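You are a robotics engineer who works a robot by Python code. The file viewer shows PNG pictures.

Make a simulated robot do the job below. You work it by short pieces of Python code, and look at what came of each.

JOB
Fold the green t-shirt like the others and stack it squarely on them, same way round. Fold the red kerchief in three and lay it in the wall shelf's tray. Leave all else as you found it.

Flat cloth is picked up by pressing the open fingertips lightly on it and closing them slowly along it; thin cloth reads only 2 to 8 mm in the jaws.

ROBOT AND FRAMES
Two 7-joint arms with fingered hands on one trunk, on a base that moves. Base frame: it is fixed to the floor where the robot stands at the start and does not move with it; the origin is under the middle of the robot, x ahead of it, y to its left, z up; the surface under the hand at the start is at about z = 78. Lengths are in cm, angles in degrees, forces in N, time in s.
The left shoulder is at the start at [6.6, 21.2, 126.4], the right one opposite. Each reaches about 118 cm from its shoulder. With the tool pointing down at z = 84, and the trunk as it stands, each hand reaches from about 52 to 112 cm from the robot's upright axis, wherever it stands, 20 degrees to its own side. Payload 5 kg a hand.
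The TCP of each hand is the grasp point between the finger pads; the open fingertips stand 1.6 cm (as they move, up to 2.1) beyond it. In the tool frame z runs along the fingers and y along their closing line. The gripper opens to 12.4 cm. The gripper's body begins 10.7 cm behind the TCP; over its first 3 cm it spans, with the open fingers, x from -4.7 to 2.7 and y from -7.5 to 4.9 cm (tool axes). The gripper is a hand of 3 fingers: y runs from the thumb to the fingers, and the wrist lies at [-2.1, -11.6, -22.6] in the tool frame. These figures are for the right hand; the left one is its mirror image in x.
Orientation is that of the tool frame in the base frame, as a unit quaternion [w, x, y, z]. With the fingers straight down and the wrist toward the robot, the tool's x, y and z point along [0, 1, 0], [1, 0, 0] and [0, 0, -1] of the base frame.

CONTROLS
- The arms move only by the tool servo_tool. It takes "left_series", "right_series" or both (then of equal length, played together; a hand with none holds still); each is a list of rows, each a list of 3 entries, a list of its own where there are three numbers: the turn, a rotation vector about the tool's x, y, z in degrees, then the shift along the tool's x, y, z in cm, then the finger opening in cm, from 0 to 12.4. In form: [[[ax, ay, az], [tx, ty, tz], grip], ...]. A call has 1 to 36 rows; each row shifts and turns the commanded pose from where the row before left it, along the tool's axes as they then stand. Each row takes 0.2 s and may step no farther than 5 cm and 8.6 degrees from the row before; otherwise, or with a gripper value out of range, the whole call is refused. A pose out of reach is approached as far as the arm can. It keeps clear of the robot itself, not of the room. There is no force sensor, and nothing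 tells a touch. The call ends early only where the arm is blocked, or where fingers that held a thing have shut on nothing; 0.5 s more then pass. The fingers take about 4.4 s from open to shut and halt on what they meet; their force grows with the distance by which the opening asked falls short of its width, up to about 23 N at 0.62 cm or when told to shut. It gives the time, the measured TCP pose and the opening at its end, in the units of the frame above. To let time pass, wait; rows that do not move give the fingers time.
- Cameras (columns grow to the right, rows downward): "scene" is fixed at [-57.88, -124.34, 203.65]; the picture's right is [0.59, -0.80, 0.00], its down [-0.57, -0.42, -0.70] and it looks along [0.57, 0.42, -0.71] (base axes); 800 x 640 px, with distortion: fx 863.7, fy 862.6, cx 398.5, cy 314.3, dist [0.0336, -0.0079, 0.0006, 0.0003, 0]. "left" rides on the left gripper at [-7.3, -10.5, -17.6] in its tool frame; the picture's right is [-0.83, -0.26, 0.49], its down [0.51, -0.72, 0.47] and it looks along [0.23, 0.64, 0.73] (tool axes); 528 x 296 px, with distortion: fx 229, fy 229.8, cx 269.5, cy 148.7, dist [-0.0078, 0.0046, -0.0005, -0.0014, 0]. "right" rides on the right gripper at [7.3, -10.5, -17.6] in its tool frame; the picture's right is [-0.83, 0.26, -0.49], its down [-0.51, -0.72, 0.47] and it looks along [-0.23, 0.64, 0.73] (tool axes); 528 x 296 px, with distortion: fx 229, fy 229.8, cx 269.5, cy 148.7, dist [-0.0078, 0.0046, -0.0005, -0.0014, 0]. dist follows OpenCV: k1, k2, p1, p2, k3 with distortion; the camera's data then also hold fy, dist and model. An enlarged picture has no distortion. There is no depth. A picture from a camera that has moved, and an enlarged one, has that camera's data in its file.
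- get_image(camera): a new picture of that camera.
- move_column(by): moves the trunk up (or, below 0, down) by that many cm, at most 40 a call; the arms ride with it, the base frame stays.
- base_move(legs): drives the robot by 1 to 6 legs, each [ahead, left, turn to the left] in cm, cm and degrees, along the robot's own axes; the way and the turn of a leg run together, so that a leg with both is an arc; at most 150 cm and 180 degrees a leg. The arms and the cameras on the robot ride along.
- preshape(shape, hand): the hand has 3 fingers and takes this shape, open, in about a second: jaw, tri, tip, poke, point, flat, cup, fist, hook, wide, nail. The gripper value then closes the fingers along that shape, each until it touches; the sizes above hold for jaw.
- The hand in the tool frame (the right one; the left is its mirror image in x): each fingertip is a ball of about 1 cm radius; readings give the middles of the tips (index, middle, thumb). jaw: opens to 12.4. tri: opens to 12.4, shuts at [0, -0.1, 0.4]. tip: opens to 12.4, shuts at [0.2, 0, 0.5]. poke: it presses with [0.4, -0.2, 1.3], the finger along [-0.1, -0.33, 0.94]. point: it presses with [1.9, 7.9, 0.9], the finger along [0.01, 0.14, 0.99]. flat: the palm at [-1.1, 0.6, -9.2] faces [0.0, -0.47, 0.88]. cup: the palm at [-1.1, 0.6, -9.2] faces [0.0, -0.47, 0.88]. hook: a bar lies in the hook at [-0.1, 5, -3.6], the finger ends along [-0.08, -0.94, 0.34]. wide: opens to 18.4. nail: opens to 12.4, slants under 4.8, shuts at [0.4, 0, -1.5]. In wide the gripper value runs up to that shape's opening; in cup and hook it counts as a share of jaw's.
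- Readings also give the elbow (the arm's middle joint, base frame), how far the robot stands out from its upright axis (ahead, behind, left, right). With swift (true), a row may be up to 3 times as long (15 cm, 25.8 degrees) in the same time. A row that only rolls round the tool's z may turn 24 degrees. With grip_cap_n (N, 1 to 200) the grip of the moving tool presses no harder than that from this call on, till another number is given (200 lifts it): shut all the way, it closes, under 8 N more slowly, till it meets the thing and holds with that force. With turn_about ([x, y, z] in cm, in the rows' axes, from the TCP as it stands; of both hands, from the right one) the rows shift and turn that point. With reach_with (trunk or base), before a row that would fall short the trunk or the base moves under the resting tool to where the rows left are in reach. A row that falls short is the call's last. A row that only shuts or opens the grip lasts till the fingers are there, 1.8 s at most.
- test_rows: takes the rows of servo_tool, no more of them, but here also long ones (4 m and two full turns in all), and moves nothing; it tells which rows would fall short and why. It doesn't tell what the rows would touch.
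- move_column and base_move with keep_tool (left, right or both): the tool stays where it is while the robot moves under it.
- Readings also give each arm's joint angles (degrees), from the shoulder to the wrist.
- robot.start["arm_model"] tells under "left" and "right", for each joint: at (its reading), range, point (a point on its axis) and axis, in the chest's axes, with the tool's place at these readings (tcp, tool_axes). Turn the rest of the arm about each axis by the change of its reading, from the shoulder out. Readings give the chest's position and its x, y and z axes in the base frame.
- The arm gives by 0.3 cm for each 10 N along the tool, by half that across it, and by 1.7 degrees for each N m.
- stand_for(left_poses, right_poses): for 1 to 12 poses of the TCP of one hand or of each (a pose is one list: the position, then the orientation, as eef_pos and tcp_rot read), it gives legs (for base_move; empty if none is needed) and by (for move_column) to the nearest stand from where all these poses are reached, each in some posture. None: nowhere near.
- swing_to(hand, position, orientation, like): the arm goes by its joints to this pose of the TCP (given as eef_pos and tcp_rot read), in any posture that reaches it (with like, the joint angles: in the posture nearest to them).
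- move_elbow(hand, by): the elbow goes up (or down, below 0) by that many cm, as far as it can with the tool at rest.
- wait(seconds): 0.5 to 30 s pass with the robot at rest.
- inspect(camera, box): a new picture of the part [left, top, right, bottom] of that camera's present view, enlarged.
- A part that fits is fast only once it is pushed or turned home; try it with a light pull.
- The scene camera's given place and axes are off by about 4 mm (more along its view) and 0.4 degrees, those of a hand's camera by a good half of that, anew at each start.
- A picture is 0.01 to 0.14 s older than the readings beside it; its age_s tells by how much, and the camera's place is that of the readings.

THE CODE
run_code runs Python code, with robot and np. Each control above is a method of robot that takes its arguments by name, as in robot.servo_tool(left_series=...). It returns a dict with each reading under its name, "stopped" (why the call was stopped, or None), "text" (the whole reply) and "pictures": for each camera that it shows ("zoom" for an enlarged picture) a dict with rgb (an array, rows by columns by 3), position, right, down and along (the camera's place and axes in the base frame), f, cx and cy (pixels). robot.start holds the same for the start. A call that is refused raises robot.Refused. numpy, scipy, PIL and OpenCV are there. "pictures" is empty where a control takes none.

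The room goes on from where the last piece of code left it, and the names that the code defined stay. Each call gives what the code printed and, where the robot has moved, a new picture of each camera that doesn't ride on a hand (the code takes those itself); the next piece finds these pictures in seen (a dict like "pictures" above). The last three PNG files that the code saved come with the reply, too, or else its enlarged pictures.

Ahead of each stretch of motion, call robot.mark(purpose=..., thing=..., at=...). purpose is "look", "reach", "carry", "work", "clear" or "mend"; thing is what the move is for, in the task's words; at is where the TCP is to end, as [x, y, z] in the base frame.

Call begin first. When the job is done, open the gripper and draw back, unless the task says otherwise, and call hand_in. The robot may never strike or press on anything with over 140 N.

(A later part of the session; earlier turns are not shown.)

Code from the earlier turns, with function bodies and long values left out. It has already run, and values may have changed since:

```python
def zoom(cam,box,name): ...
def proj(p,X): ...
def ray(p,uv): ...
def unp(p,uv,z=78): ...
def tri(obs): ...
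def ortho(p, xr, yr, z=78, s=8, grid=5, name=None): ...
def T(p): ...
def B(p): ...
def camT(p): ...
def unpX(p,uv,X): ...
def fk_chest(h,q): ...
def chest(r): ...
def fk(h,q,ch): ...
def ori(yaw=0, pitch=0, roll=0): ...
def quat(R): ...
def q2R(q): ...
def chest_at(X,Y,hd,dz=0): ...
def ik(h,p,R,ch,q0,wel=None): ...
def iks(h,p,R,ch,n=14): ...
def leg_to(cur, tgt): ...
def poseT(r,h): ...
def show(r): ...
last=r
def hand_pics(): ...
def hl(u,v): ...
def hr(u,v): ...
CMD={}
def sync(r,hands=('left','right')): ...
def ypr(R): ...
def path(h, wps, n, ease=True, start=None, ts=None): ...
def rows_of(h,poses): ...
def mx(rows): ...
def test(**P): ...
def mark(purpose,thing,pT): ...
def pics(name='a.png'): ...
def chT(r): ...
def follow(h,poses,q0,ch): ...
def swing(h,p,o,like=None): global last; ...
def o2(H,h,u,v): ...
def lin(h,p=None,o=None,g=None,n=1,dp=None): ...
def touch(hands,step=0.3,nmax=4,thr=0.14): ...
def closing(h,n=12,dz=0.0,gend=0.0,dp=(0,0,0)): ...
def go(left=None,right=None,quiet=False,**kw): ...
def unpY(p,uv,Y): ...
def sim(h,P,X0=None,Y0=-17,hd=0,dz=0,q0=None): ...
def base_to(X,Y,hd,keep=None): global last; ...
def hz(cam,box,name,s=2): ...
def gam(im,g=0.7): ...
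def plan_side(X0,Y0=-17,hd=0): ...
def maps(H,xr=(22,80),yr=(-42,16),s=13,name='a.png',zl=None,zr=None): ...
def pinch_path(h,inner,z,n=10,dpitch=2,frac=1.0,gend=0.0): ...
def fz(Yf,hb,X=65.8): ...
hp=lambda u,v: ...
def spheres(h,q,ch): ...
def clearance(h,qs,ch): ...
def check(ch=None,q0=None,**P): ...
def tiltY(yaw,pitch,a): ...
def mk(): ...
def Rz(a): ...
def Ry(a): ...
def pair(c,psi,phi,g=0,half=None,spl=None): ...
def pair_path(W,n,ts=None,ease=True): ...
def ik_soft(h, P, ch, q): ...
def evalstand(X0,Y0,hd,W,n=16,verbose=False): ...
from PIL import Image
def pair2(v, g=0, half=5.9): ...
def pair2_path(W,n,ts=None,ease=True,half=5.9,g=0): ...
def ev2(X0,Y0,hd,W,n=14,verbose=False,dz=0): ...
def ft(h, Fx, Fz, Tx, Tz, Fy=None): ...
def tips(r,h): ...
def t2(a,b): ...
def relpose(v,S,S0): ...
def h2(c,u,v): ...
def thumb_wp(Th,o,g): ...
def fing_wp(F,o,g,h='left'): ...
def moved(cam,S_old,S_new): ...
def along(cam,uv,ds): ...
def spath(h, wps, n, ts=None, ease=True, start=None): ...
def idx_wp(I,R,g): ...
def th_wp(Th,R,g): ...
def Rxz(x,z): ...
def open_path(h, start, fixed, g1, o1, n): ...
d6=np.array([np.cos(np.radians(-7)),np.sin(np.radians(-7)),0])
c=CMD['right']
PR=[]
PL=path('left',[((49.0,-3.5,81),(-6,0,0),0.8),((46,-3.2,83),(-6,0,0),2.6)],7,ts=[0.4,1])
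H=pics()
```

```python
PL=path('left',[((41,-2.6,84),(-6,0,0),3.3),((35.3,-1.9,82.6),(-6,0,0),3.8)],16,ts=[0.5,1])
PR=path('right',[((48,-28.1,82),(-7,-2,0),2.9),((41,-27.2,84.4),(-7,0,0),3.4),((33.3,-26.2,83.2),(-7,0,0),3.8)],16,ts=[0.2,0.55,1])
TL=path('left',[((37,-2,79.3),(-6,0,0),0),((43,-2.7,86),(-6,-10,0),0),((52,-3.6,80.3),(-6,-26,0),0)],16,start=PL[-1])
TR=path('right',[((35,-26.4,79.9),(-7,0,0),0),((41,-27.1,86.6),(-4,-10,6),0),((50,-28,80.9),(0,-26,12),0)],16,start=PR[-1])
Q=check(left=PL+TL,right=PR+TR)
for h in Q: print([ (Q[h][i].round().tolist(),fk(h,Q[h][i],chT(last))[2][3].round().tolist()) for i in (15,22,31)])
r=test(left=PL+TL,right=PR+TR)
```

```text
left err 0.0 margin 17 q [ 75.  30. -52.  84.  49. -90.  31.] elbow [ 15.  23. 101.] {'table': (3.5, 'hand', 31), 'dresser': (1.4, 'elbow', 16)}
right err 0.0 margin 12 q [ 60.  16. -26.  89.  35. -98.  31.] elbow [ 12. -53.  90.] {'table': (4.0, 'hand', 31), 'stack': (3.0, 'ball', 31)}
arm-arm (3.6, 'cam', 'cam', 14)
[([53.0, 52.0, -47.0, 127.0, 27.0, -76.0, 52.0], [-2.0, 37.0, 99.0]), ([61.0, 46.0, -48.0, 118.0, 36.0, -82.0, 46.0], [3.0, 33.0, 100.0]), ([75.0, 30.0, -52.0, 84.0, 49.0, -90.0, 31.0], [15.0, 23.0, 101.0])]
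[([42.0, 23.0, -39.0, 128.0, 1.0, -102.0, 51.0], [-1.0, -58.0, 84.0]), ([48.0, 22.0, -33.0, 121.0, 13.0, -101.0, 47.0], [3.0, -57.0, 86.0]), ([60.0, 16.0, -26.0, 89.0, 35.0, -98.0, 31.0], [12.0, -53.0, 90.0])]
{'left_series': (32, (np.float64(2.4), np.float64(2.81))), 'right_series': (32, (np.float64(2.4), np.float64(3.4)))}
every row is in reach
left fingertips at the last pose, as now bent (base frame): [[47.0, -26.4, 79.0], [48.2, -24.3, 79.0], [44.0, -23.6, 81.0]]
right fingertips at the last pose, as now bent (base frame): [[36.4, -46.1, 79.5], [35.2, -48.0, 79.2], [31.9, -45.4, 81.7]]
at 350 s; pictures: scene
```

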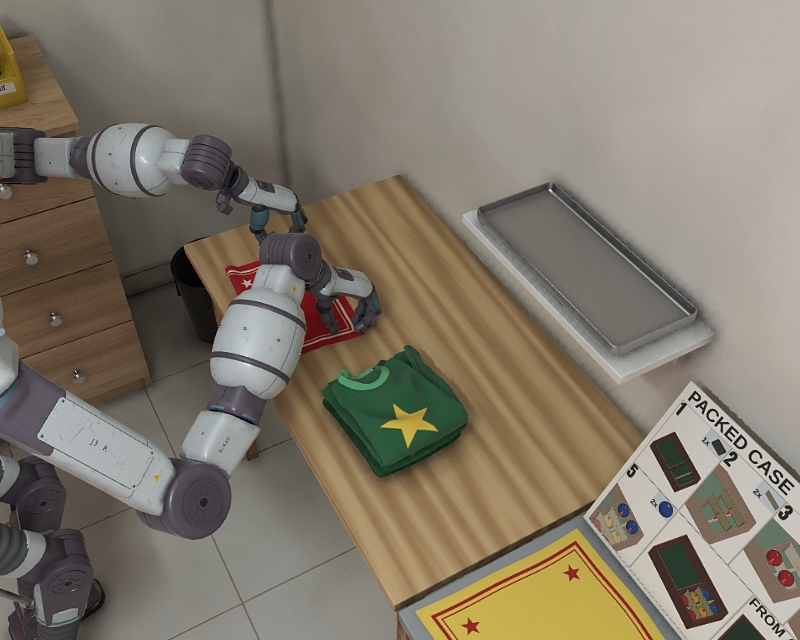

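```python
PL=path('left',[((41,-2.8,84),(-5,0,0),3.3),((35.3,-2.1,82.4),(-4,0,0),3.8)],16,ts=[0.5,1])
mark('reach','red kerchief',(PL[-1]['p']+PR[-1]['p'])/2)
r=go(left=PL,right=PR); H=pics()
maps(H,(26,56),(-36,4),s=17,name='m.png',zl=78.2,zr=78.75)
zk4=camT(zoom('scene',[190,190,420,380],'zk4.png')); Image.fromarray(gam(zk4['rgb'])).save('zk4.png')
```

```text
t 353.4 stopped None
left T [35.34 -2.23 82.5 ] ypr [-3.9  0.2  0. ] grip 3.66 elbow [-2. 36. 99.] q [52.5, 50.5, -47.4, 127.0, 25.3, -78.2, 53.7]
right T [ 33.35 -26.34  83.15] ypr [-6.8  0.2 -0.1] grip 3.66 elbow [ -1. -59.  85.] q [42.1, 23.3, -38.8, 128.2, 0.9, -101.7, 50.6]
base T [-24.4 -20.6] 1.2 chest z 127.3
 err left [ 0.04 -0.13  0.1 ] 0.22 grip 3.66 tips [[-0.8, 2.84, 0.45], [1.49, 2.92, 0.48], [0.14, -2.9, 0.34]]
 err right [ 0.05 -0.14 -0.05] 0.32 grip 3.66 tips [[0.79, 2.78, 0.5], [-1.62, 2.84, 0.55], [0.04, -2.97, 0.36]]
EXTRA ["left joints allow a turn about the tool's z of: [240.0, -50.0]", "right joints allow a turn about the tool's z of: [70.0, -260.0]"]
at 353 s; pictures: scene, a.png, m.png, zk4.png
```

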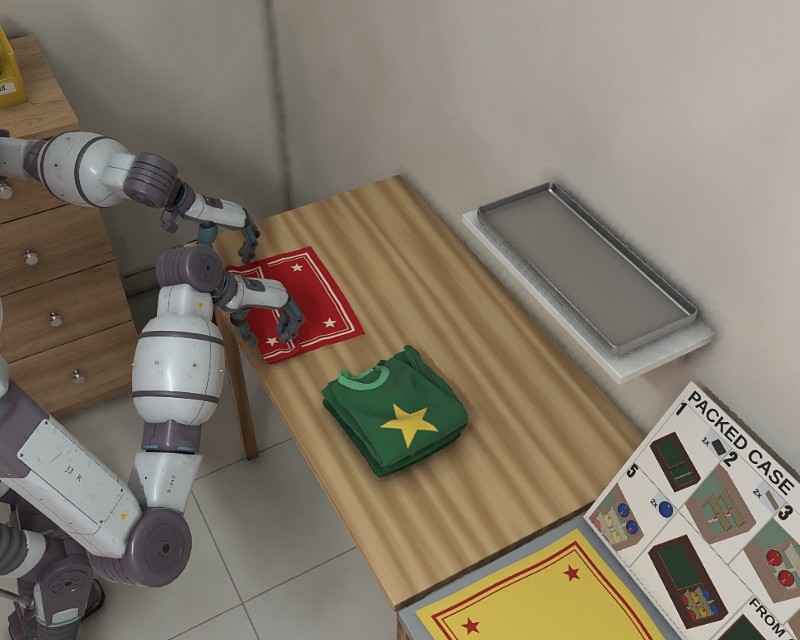

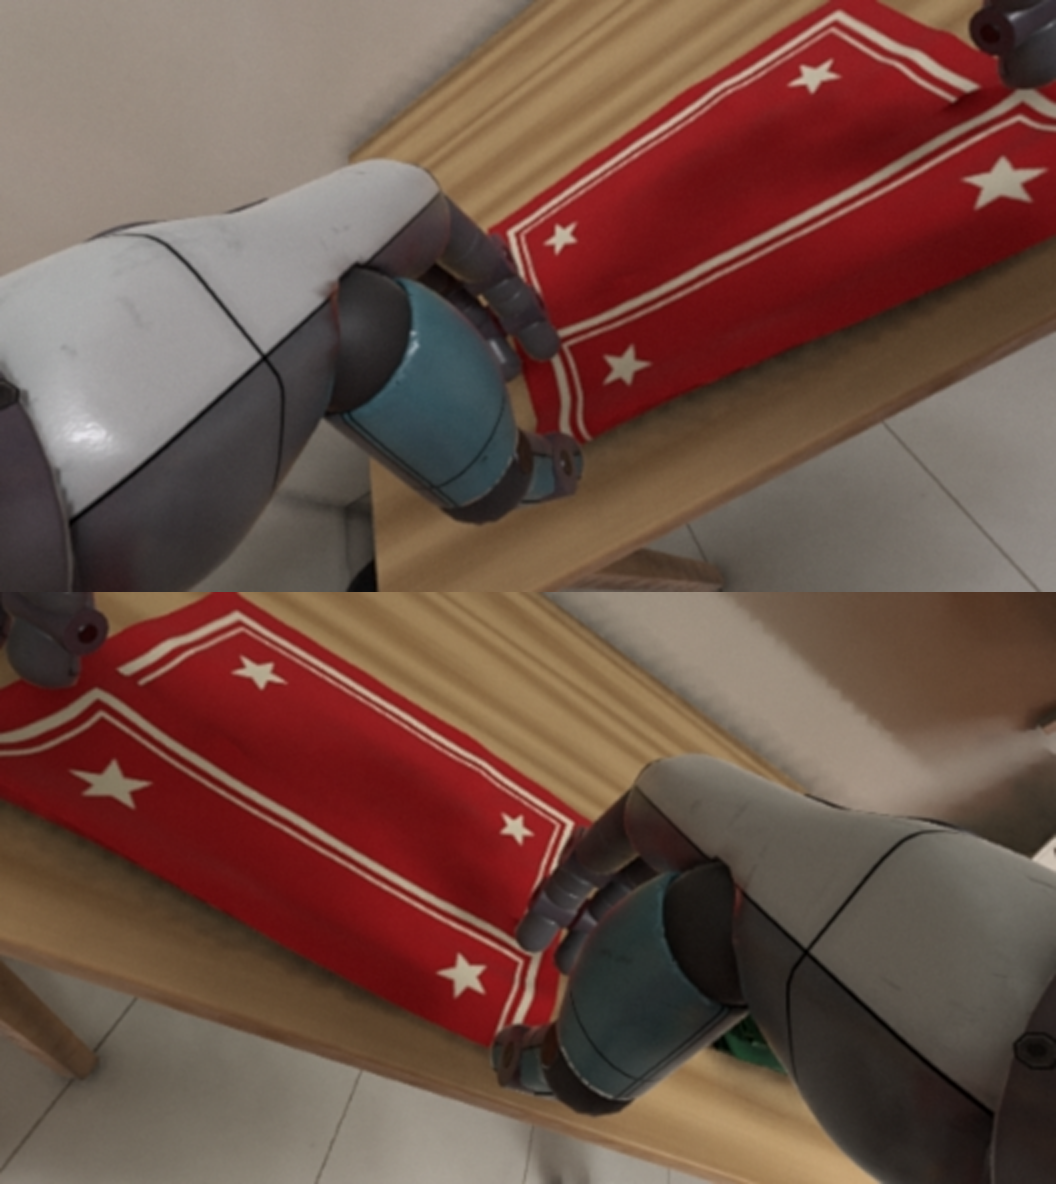

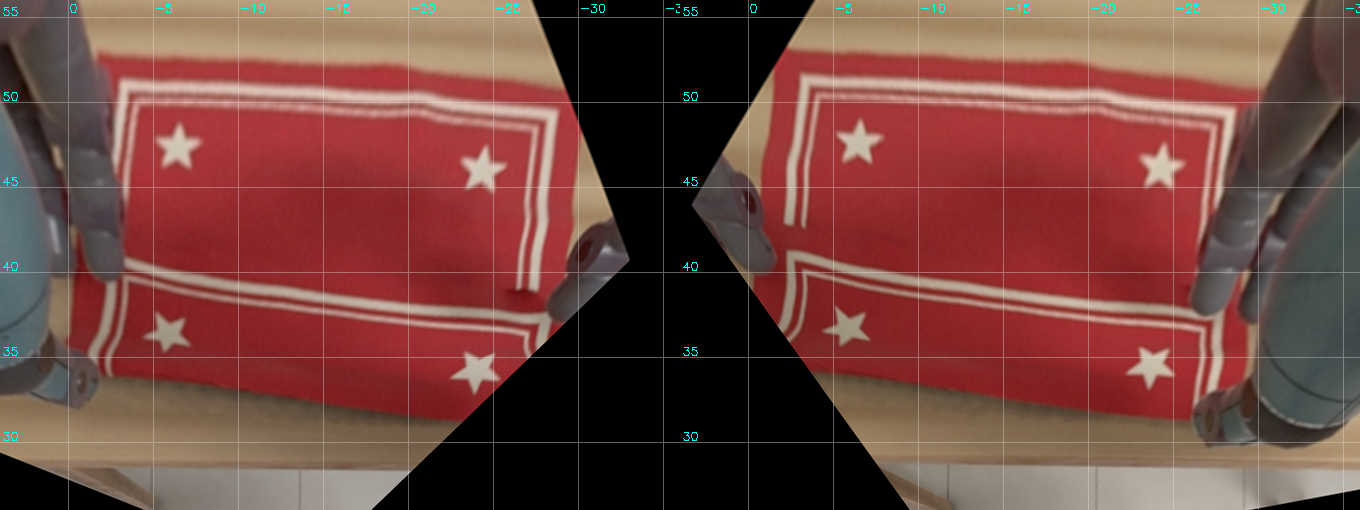

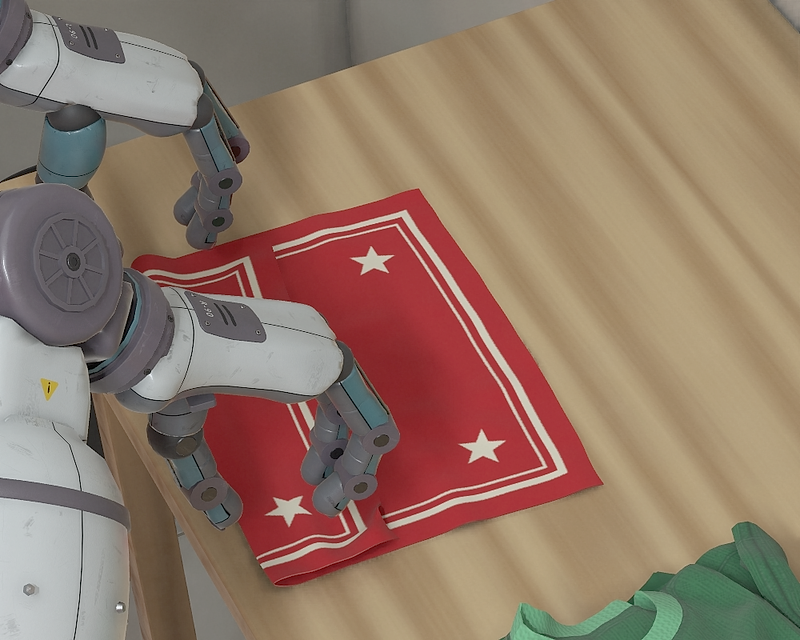

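```python
PL=path('left',[((35.45,-2.1,79.12),(-5,-0.2,0),3.8)],7); PR=path('right',[((32.65,-26.3,79.66),(-7,-0.2,0),3.8)],7)
mark('reach','red kerchief',(PL[-1]['p']+PR[-1]['p'])/2)
r=go(left=PL,right=PR); H=pics()
print({h:tips(last,h).round(2).tolist() for h in CMD})
zk4=camT(zoom('scene',[215,280,335,376],'zk4.png')); Image.fromarray(gam(zk4['rgb'])).save('zk4.png')
```

```text
t 355.4 stopped None
left T [35.49 -2.19 79.29] ypr [-4.9  0.1 -0.1] grip 3.7 elbow [-3. 36. 98.] q [50.5, 50.1, -48.3, 124.5, 23.2, -74.4, 52.7]
right T [ 32.63 -26.48  79.66] ypr [-6.8 -0.1  0.1] grip 3.73 elbow [ -4. -59.  84.] q [39.0, 24.1, -39.4, 126.6, -0.6, -97.5, 51.5]
base T [-24.4 -20.6] 1.2 chest z 127.3
 err left [ 0.04 -0.09  0.17] 0.31 grip 3.7 tips [[-0.8, 2.84, 0.45], [1.62, 2.74, 0.49], [0.14, -2.9, 0.34]]
 err right [-0.02 -0.18  0.  ] 0.25 grip 3.73 tips [[0.8, 2.89, 0.48], [-1.62, 2.84, 0.55], [0.04, -2.97, 0.36]]
EXTRA ["left joints allow a turn about the tool's z of: [230.0, -50.0]", "right joints allow a turn about the tool's z of: [80.0, -260.0]"]
{'left': [[38.26, -3.23, 78.85], [38.36, -0.81, 78.8], [32.62, -1.8, 78.94]], 'right': [[35.59, -26.03, 79.18], [35.26, -28.42, 79.1], [29.68, -26.09, 79.31]]}
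at 355 s; pictures: scene, a.png, zk4.png
```

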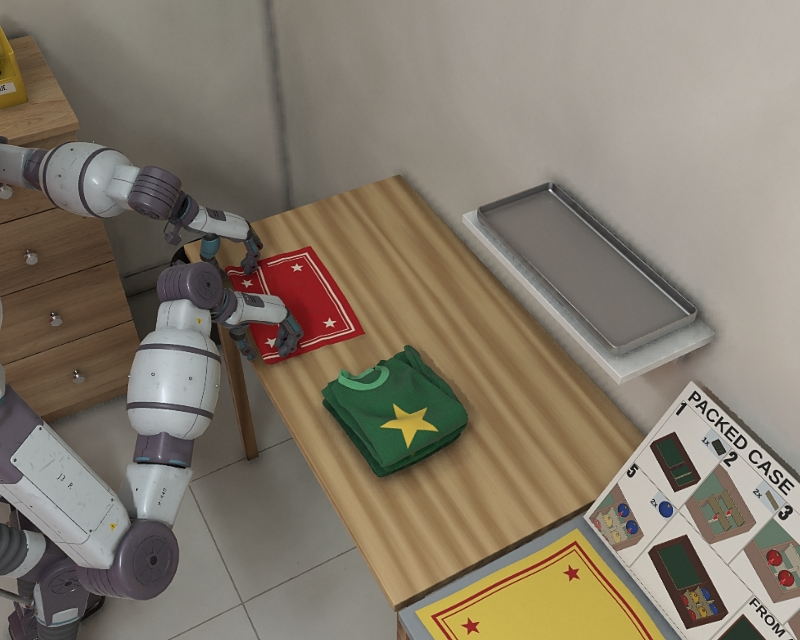

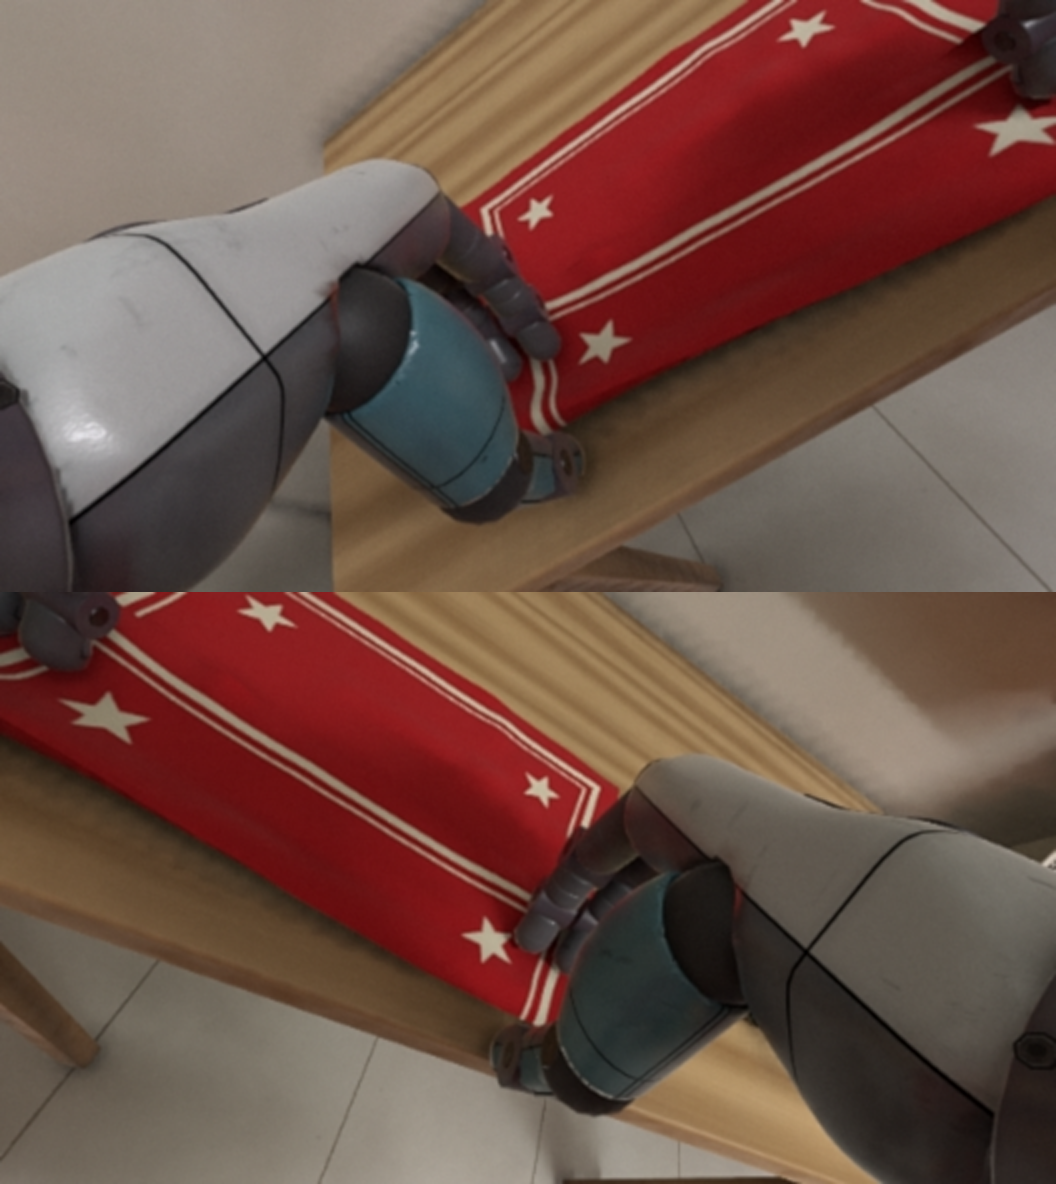

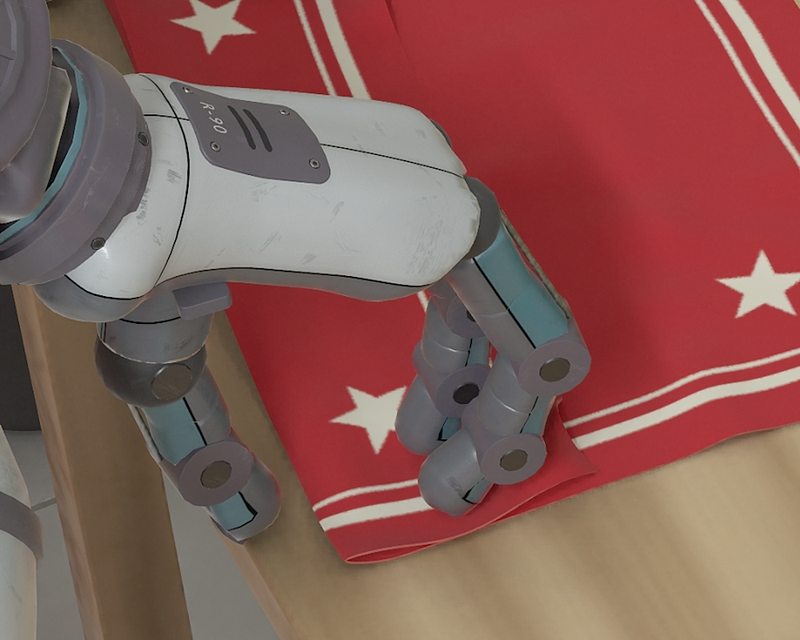

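```python
PL=pinch_path('left','fingers',79.04,n=8,dpitch=0.2,gend=1.3)[:8]; PR=pinch_path('right','fingers',79.48,n=8,dpitch=0.2,gend=1.3)[:8]
mark('reach','red kerchief',(PL[-1]['p']+PR[-1]['p'])/2)
r=go(left=PL,right=PR); H=pics()
print({h:tips(last,h).round(2).tolist() for h in CMD})
zk4=camT(zoom('scene',[215,280,335,376],'zk4.png')); Image.fromarray(gam(zk4['rgb'])).save('zk4.png')
```

```text
t 357.4 stopped None
left T [36.77 -2.3  79.16] ypr [-4.9 -0.   0. ] grip 0.94 elbow [-2. 35. 98.] q [51.9, 49.4, -49.1, 122.7, 23.8, -74.0, 52.2]
right T [ 33.97 -26.62  79.48] ypr [-6.8 -0.1  0.1] grip 0.99 elbow [ -3. -59.  84.] q [40.1, 24.3, -39.3, 124.9, 0.3, -96.6, 51.5]
base T [-24.4 -20.6] 1.2 chest z 127.36
 err left [ 0.07 -0.1   0.12] 0.07 grip 0.94 tips [[-0.83, 1.06, 0.48], [1.52, 1.14, 0.37], [-0.04, -0.77, 0.09]]
 err right [ 0.08 -0.17  0.  ] 0.25 grip 0.99 tips [[0.73, 1.04, 0.28], [-1.65, 1.11, 0.23], [0.05, -0.5, 0.0]]
EXTRA ["left joints allow a turn about the tool's z of: [230.0, -50.0]", "right joints allow a turn about the tool's z of: [80.0, -260.0]"]
{'left': [[37.75, -3.22, 78.68], [38.03, -0.89, 78.79], [36.0, -2.28, 79.07]], 'right': [[35.09, -26.02, 79.2], [34.88, -28.39, 79.25], [33.48, -26.51, 79.48]]}
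at 358 s; pictures: scene, a.png, zk4.png
```

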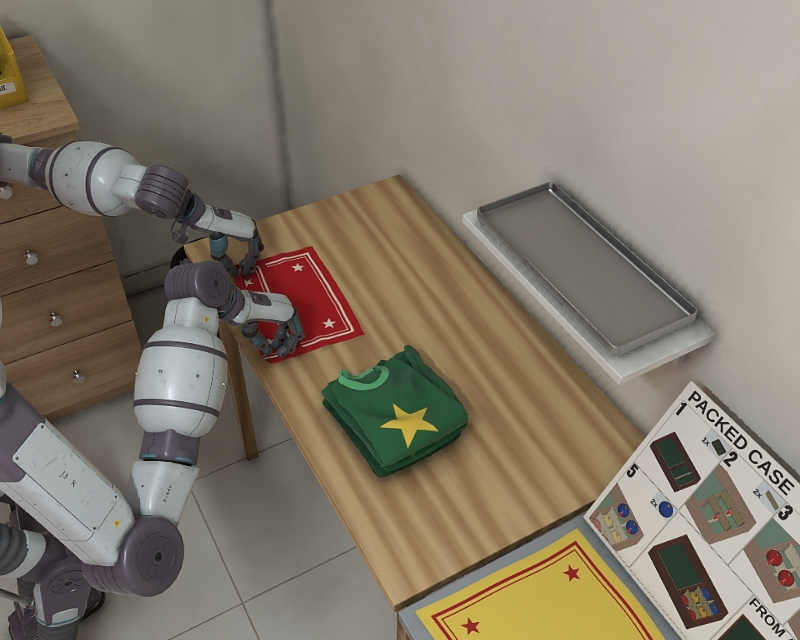

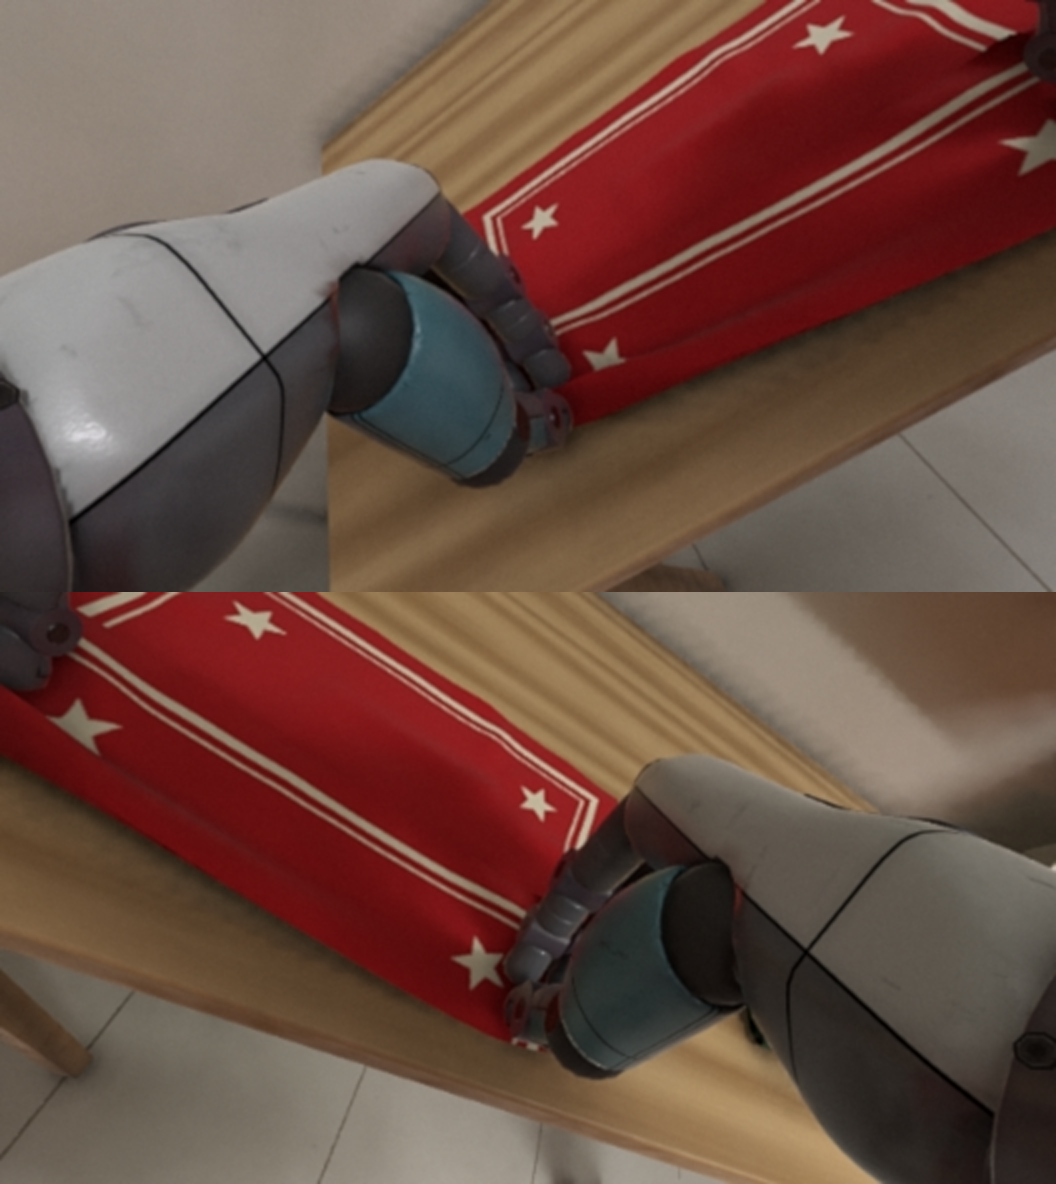

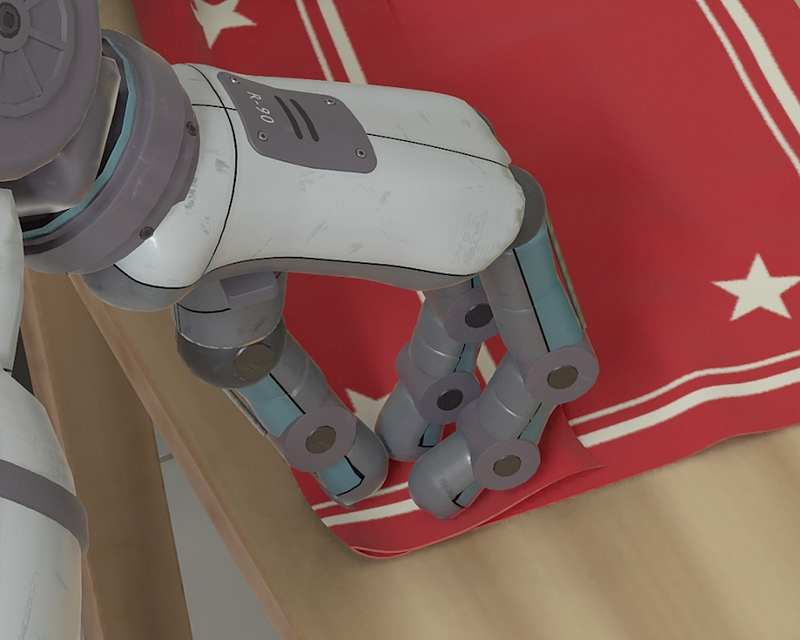

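```python
zl=hz('left',[235,165,345,240],'zl.png')
SP={'left':-5,'right':-7}; YF={'left':-2.3,'right':-26.3}; Z0={'left':77.7,'right':78.2}
W=[((33.9,-26.5,80.9),(-7,-3,0),1.2),ft('right',33.9,2.9,26.8,2.2),ft('right',33.8,2.0,26.7,-1.2),ft('right',33.8,1.0,26.7,-2.2)]
PR=path('right',W,18,ts=[0.12,0.58,0.82,1],ease=False)
Q=check(right=PR); r=test(right=PR)
mark('mend','red kerchief',PR[-1]['p'])
r=go(right=PR); H=pics(); print(tips(last,'right').round(2))
zk4=camT(zoom('scene',[215,290,335,386],'zk4.png')); Image.fromarray(gam(zk4['rgb'])).save('zk4.png')
```

```text
right err 0.0 margin 12 q [ 30.  30. -51. 129. -33. -81.  65.] elbow [-11. -63.  84.] {'table': (3.5, 'hand', 17)}
arm-arm (3.5, 'cam', 'cam', 0)
{'right_series': (18, (np.float64(0.84), np.float64(5.92)))}
every row is in reach
right fingertips at the last pose, as now bent (base frame): [[18.0, -35.9, 78.0], [17.0, -38.1, 78.1], [16.1, -35.6, 77.4]]
t 362.1 stopped None
left T [36.77 -2.34 79.26] ypr [-5.  -0.2 -0. ] grip 0.69 elbow [-2. 35. 98.] q [52.0, 49.4, -49.1, 122.8, 23.9, -74.1, 52.2]
right T [ 30.09 -26.06  78.03] ypr [-7.  24.2 -0.1] grip 5.62 elbow [-11. -63.  84.] q [29.9, 29.9, -50.9, 129.5, -32.7, -81.2, 64.7]
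base T [-24.4 -20.6] 1.2 chest z 127.34
 err right [ 0.02 -0.21  0.02] 0.13 grip 5.62 tips [[0.83, 3.84, 0.56], [-1.64, 3.85, 0.48], [0.02, -3.88, 0.26]]
EXTRA ["right joints allow a turn about the tool's z of: [90.0, -240.0]"]
[[ 33.89 -25.69  79.09]
 [ 33.57 -28.14  79.17]
 [ 26.68 -25.62  76.2 ]]
at 362 s; pictures: scene, zl.png, a.png, zk4.png
```

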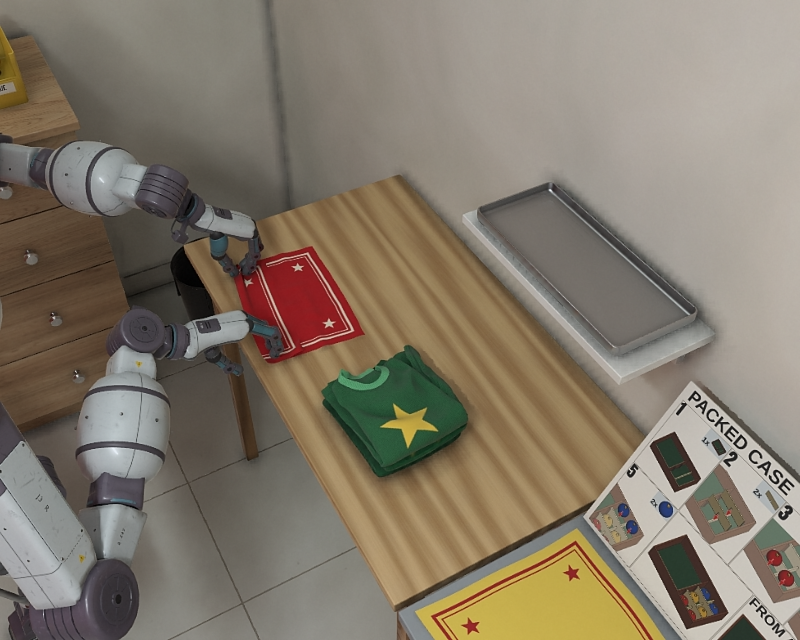

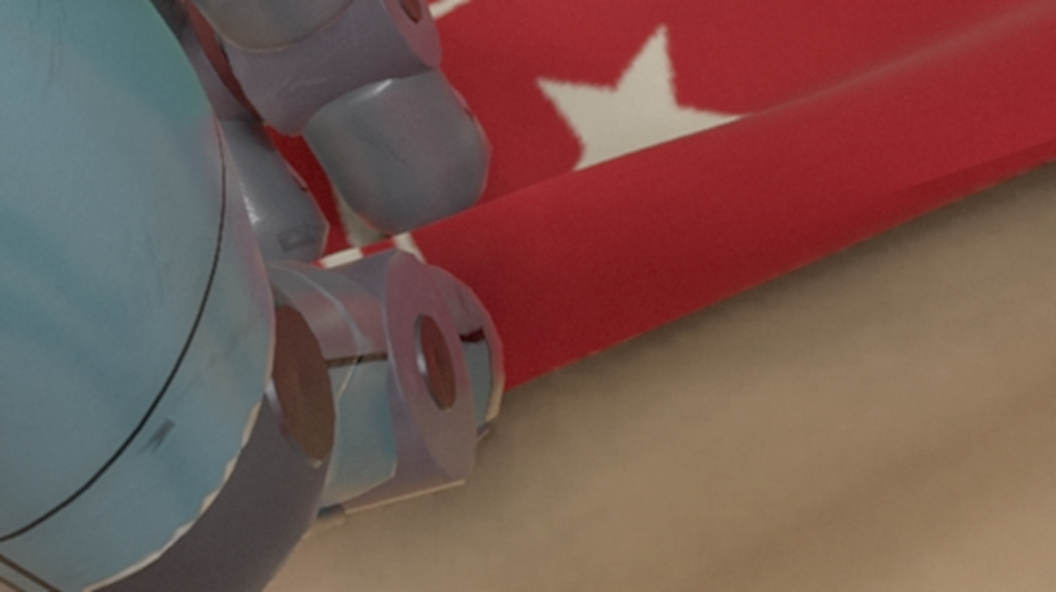

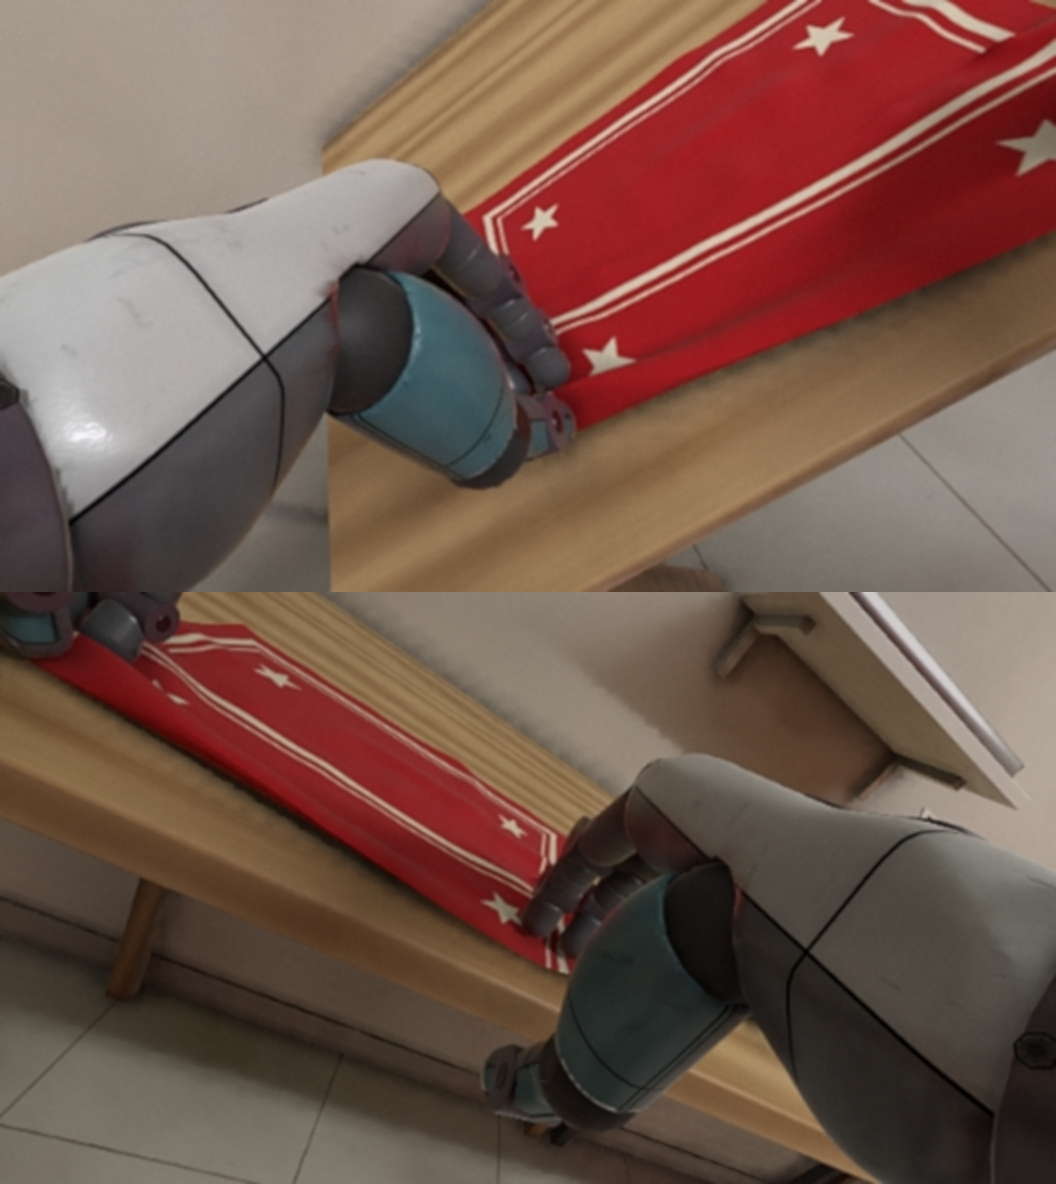

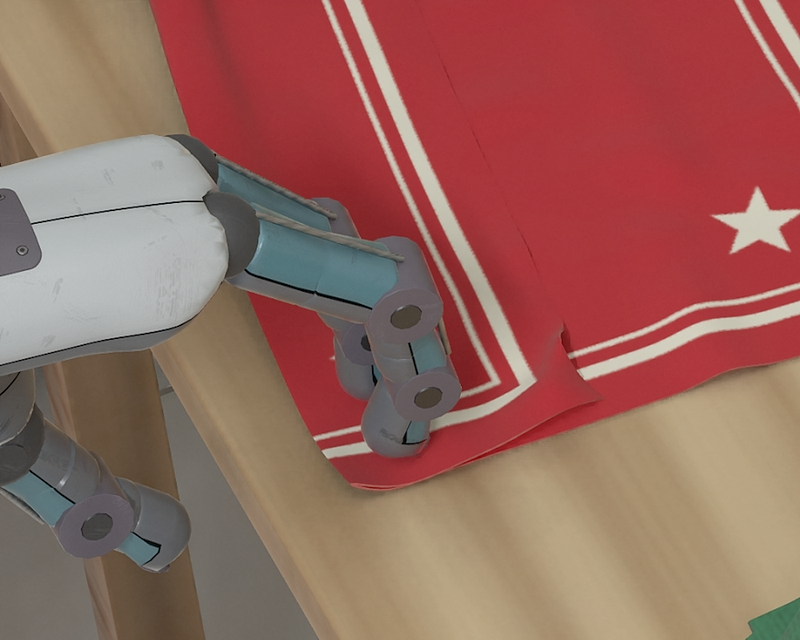

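```python
L0=closing('left',n=3)[:3]
PL=L0+path('left',[((33.3,-2.0,79.75),(-2,-3,6),0)],9,start=L0[-1])
R0=path('right',[ft('right',33.8,0.78,26.7,-2.3)],3,ease=False)
PR=R0+path('right',[ft('right',30.0,0.78,26.8,-2.6,-25.9)],9,start=R0[-1])
Q=check(left=PL,right=PR); r=test(left=PL,right=PR)
mark('work','red kerchief',PR[-1]['p'])
r=go(left=PL,right=PR); H=pics(); print(tips(last,'right').round(2))
zk4=camT(zoom('scene',[190,230,390,390],'zk4.png')); Image.fromarray(gam(zk4['rgb'])).save('zk4.png')
```

```text
left err 0.0 margin 17 q [ 53.  48. -51. 127.  21. -85.  54.] elbow [-2. 35. 98.] {'table': (4.6, 'hand', 0), 'dresser': (1.8, 'elbow', 0)}
right err 0.0 margin 15 q [ 24.  32. -58. 124. -66. -73.  82.] elbow [-16. -64.  84.] {'table': (3.4, 'hand', 2)}
arm-arm (9.7, 'cam', 'cam', 2)
{'left_series': (12, (np.float64(0.51), np.float64(1.08))), 'right_series': (12, (np.float64(0.29), np.float64(3.36)))}
every row is in reach
left fingertips at the last pose, as now bent (base frame): [[30.2, -16.8, 79.3], [31.2, -14.8, 79.4], [28.3, -15.1, 79.6]]
right fingertips at the last pose, as now bent (base frame): [[18.1, -35.9, 80.0], [16.8, -38.0, 80.0], [12.9, -33.8, 74.5]]
t 365.1 stopped None
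left T [33.27 -2.17 79.77] ypr [-1.8 -3.3  6. ] grip 0.08 elbow [-1. 34. 97.] q [52.6, 47.9, -50.9, 126.8, 20.7, -86.1, 54.3]
right T [ 28.14 -25.88  77.72] ypr [-7.  46.6 -0.1] grip 2.85 elbow [-16. -65.  84.] q [23.6, 31.7, -57.5, 123.8, -66.2, -72.5, 82.1]
base T [-24.4 -20.6] 1.2 chest z 127.29
 err left [-0.03 -0.17  0.02] 0.36 grip 0.08 tips [[-0.69, 1.02, 0.55], [1.53, 0.68, 0.29], [0.0, -0.81, 0.14]]
 err right [ 0.07 -0.22  0.12] 0.27 grip 2.85 tips [[0.97, 2.08, 0.32], [-1.53, 2.28, 0.48], [0.12, -2.06, 0.25]]
EXTRA ["left joints allow a turn about the tool's z of: [240.0, -40.0]", "right joints allow a turn about the tool's z of: [90.0, -300.0]"]
[[ 29.91 -25.12  79.01]
 [ 29.86 -27.63  79.05]
 [ 26.93 -25.61  76.05]]
at 367 s; pictures: scene, a.png, zk4.png
```

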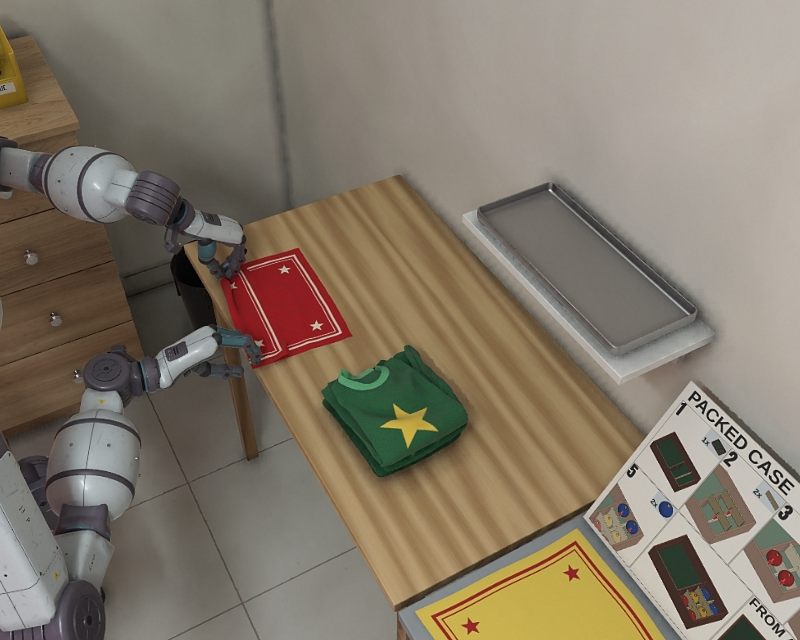

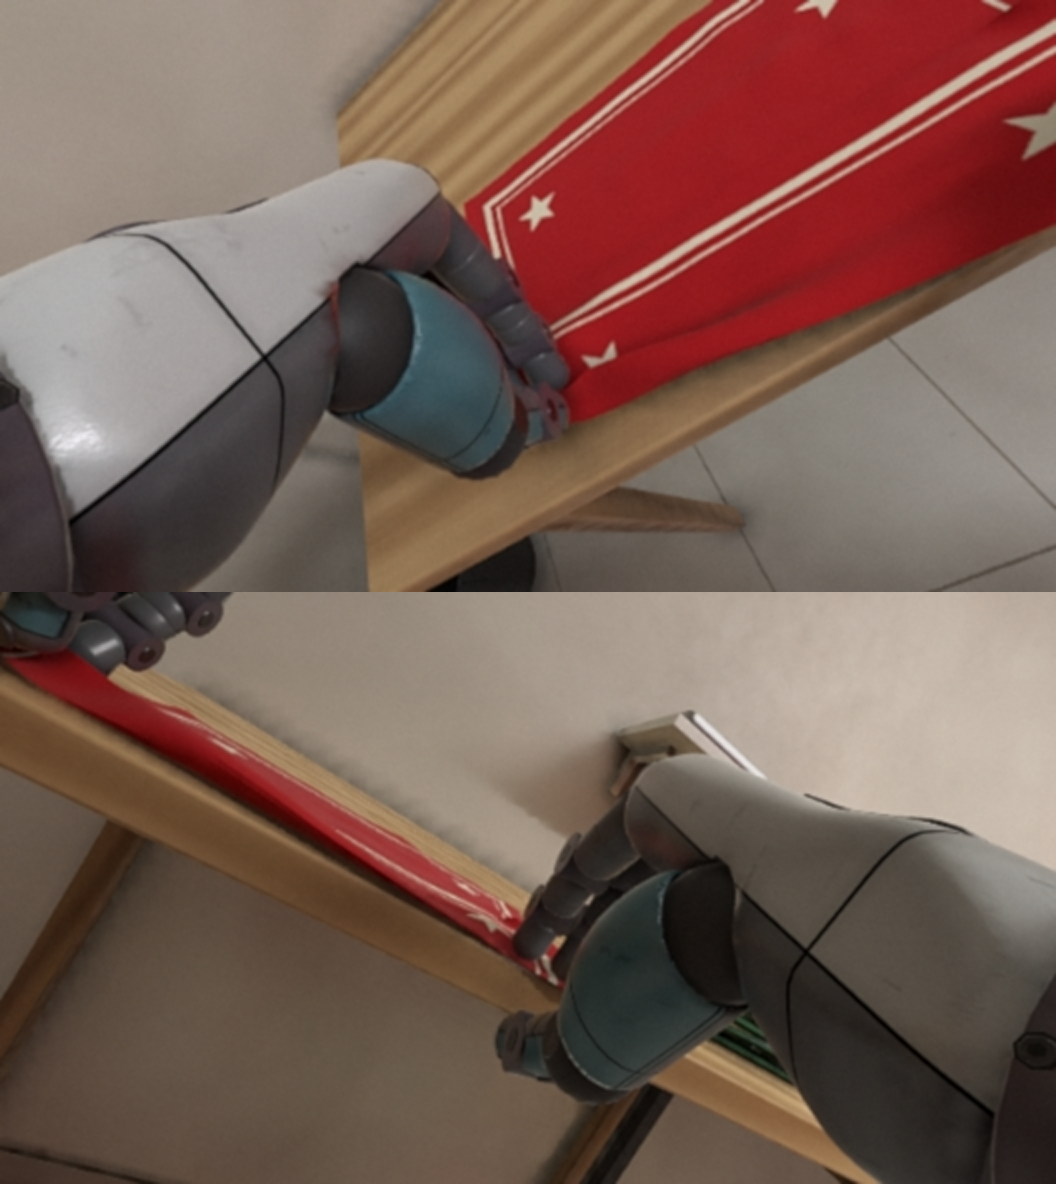

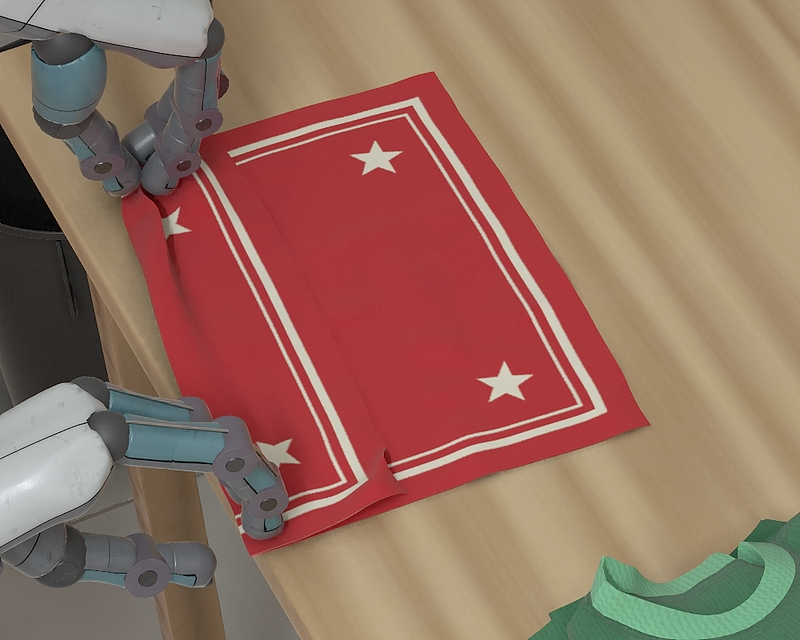

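```python
w=[ft('right',28.75,0.76,26.8,-1.9,-25.75),ft('right',28.1,0.85,26.95,0.85-1.7,-25.7)]; w[-1]=(w[-1][0],w[-1][1],0.0)
PR=path('right',w,9,ts=[0.5,1],ease=False); PR+=[dict(PR[-1])]*2
PL=path('left',[((31.9,-1.95,79.75),(-2,-4,7),0)],9); PL+=[dict(PL[-1])]*2
Q=check(left=PL,right=PR)
mark('work','red kerchief',PR[-1]['p'])
r=go(left=PL,right=PR); H=pics(); print(tips(last,'right').round(2))
zk4=camT(zoom('scene',[190,230,390,390],'zk4.png')); Image.fromarray(gam(zk4['rgb'])).save('zk4.png')
im=ortho(zk4,(24,54),(-34,4),z=78.1,s=20,grid=2); Image.fromarray(gam(im)).save('m.png')
```

```text
left err 0.0 margin 16 q [ 52.  48. -51. 128.  20. -88.  55.] elbow [-2. 35. 97.] {'dresser': (2.3, 'elbow', 10)}
right err 0.0 margin 21 q [ 23.  32. -60. 121. -79. -73.  90.] elbow [-17. -65.  84.] {'table': (4.5, 'hand', 0)}
arm-arm (12.1, 'cam', 'hand', 8)
t 369.5 stopped None
left T [31.91 -2.13 79.87] ypr [-2.2 -4.2  7. ] grip 0.08 elbow [-2. 34. 97.] q [52.1, 48.1, -51.3, 128.1, 20.4, -88.0, 54.3]
right T [ 27.28 -25.76  78.41] ypr [-7.1 55.5  0.1] grip 0.0 elbow [-17. -65.  84.] q [22.9, 32.2, -60.2, 120.5, -78.9, -72.9, 89.9]
base T [-24.4 -20.6] 1.2 chest z 127.36
 err left [ 0.01 -0.18  0.12] 0.22 grip 0.08 tips [[-0.69, 1.02, 0.55], [1.53, 0.68, 0.29], [0.0, -0.81, 0.14]]
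 err right [ 0.12 -0.17 -0.04] 0.22 grip 0.0 tips [[0.8, 0.58, 0.57], [-1.5, 0.31, 0.33], [-0.12, -0.51, 0.24]]
EXTRA ["left joints allow a turn about the tool's z of: [240.0, -40.0]", "right joints allow a turn about the tool's z of: [90.0, -280.0]"]
[[ 28.17 -25.06  78.57]
 [ 27.54 -27.3   78.48]
 [ 27.17 -25.86  77.85]]
at 372 s; pictures: scene, a.png, zk4.png, m.png
```

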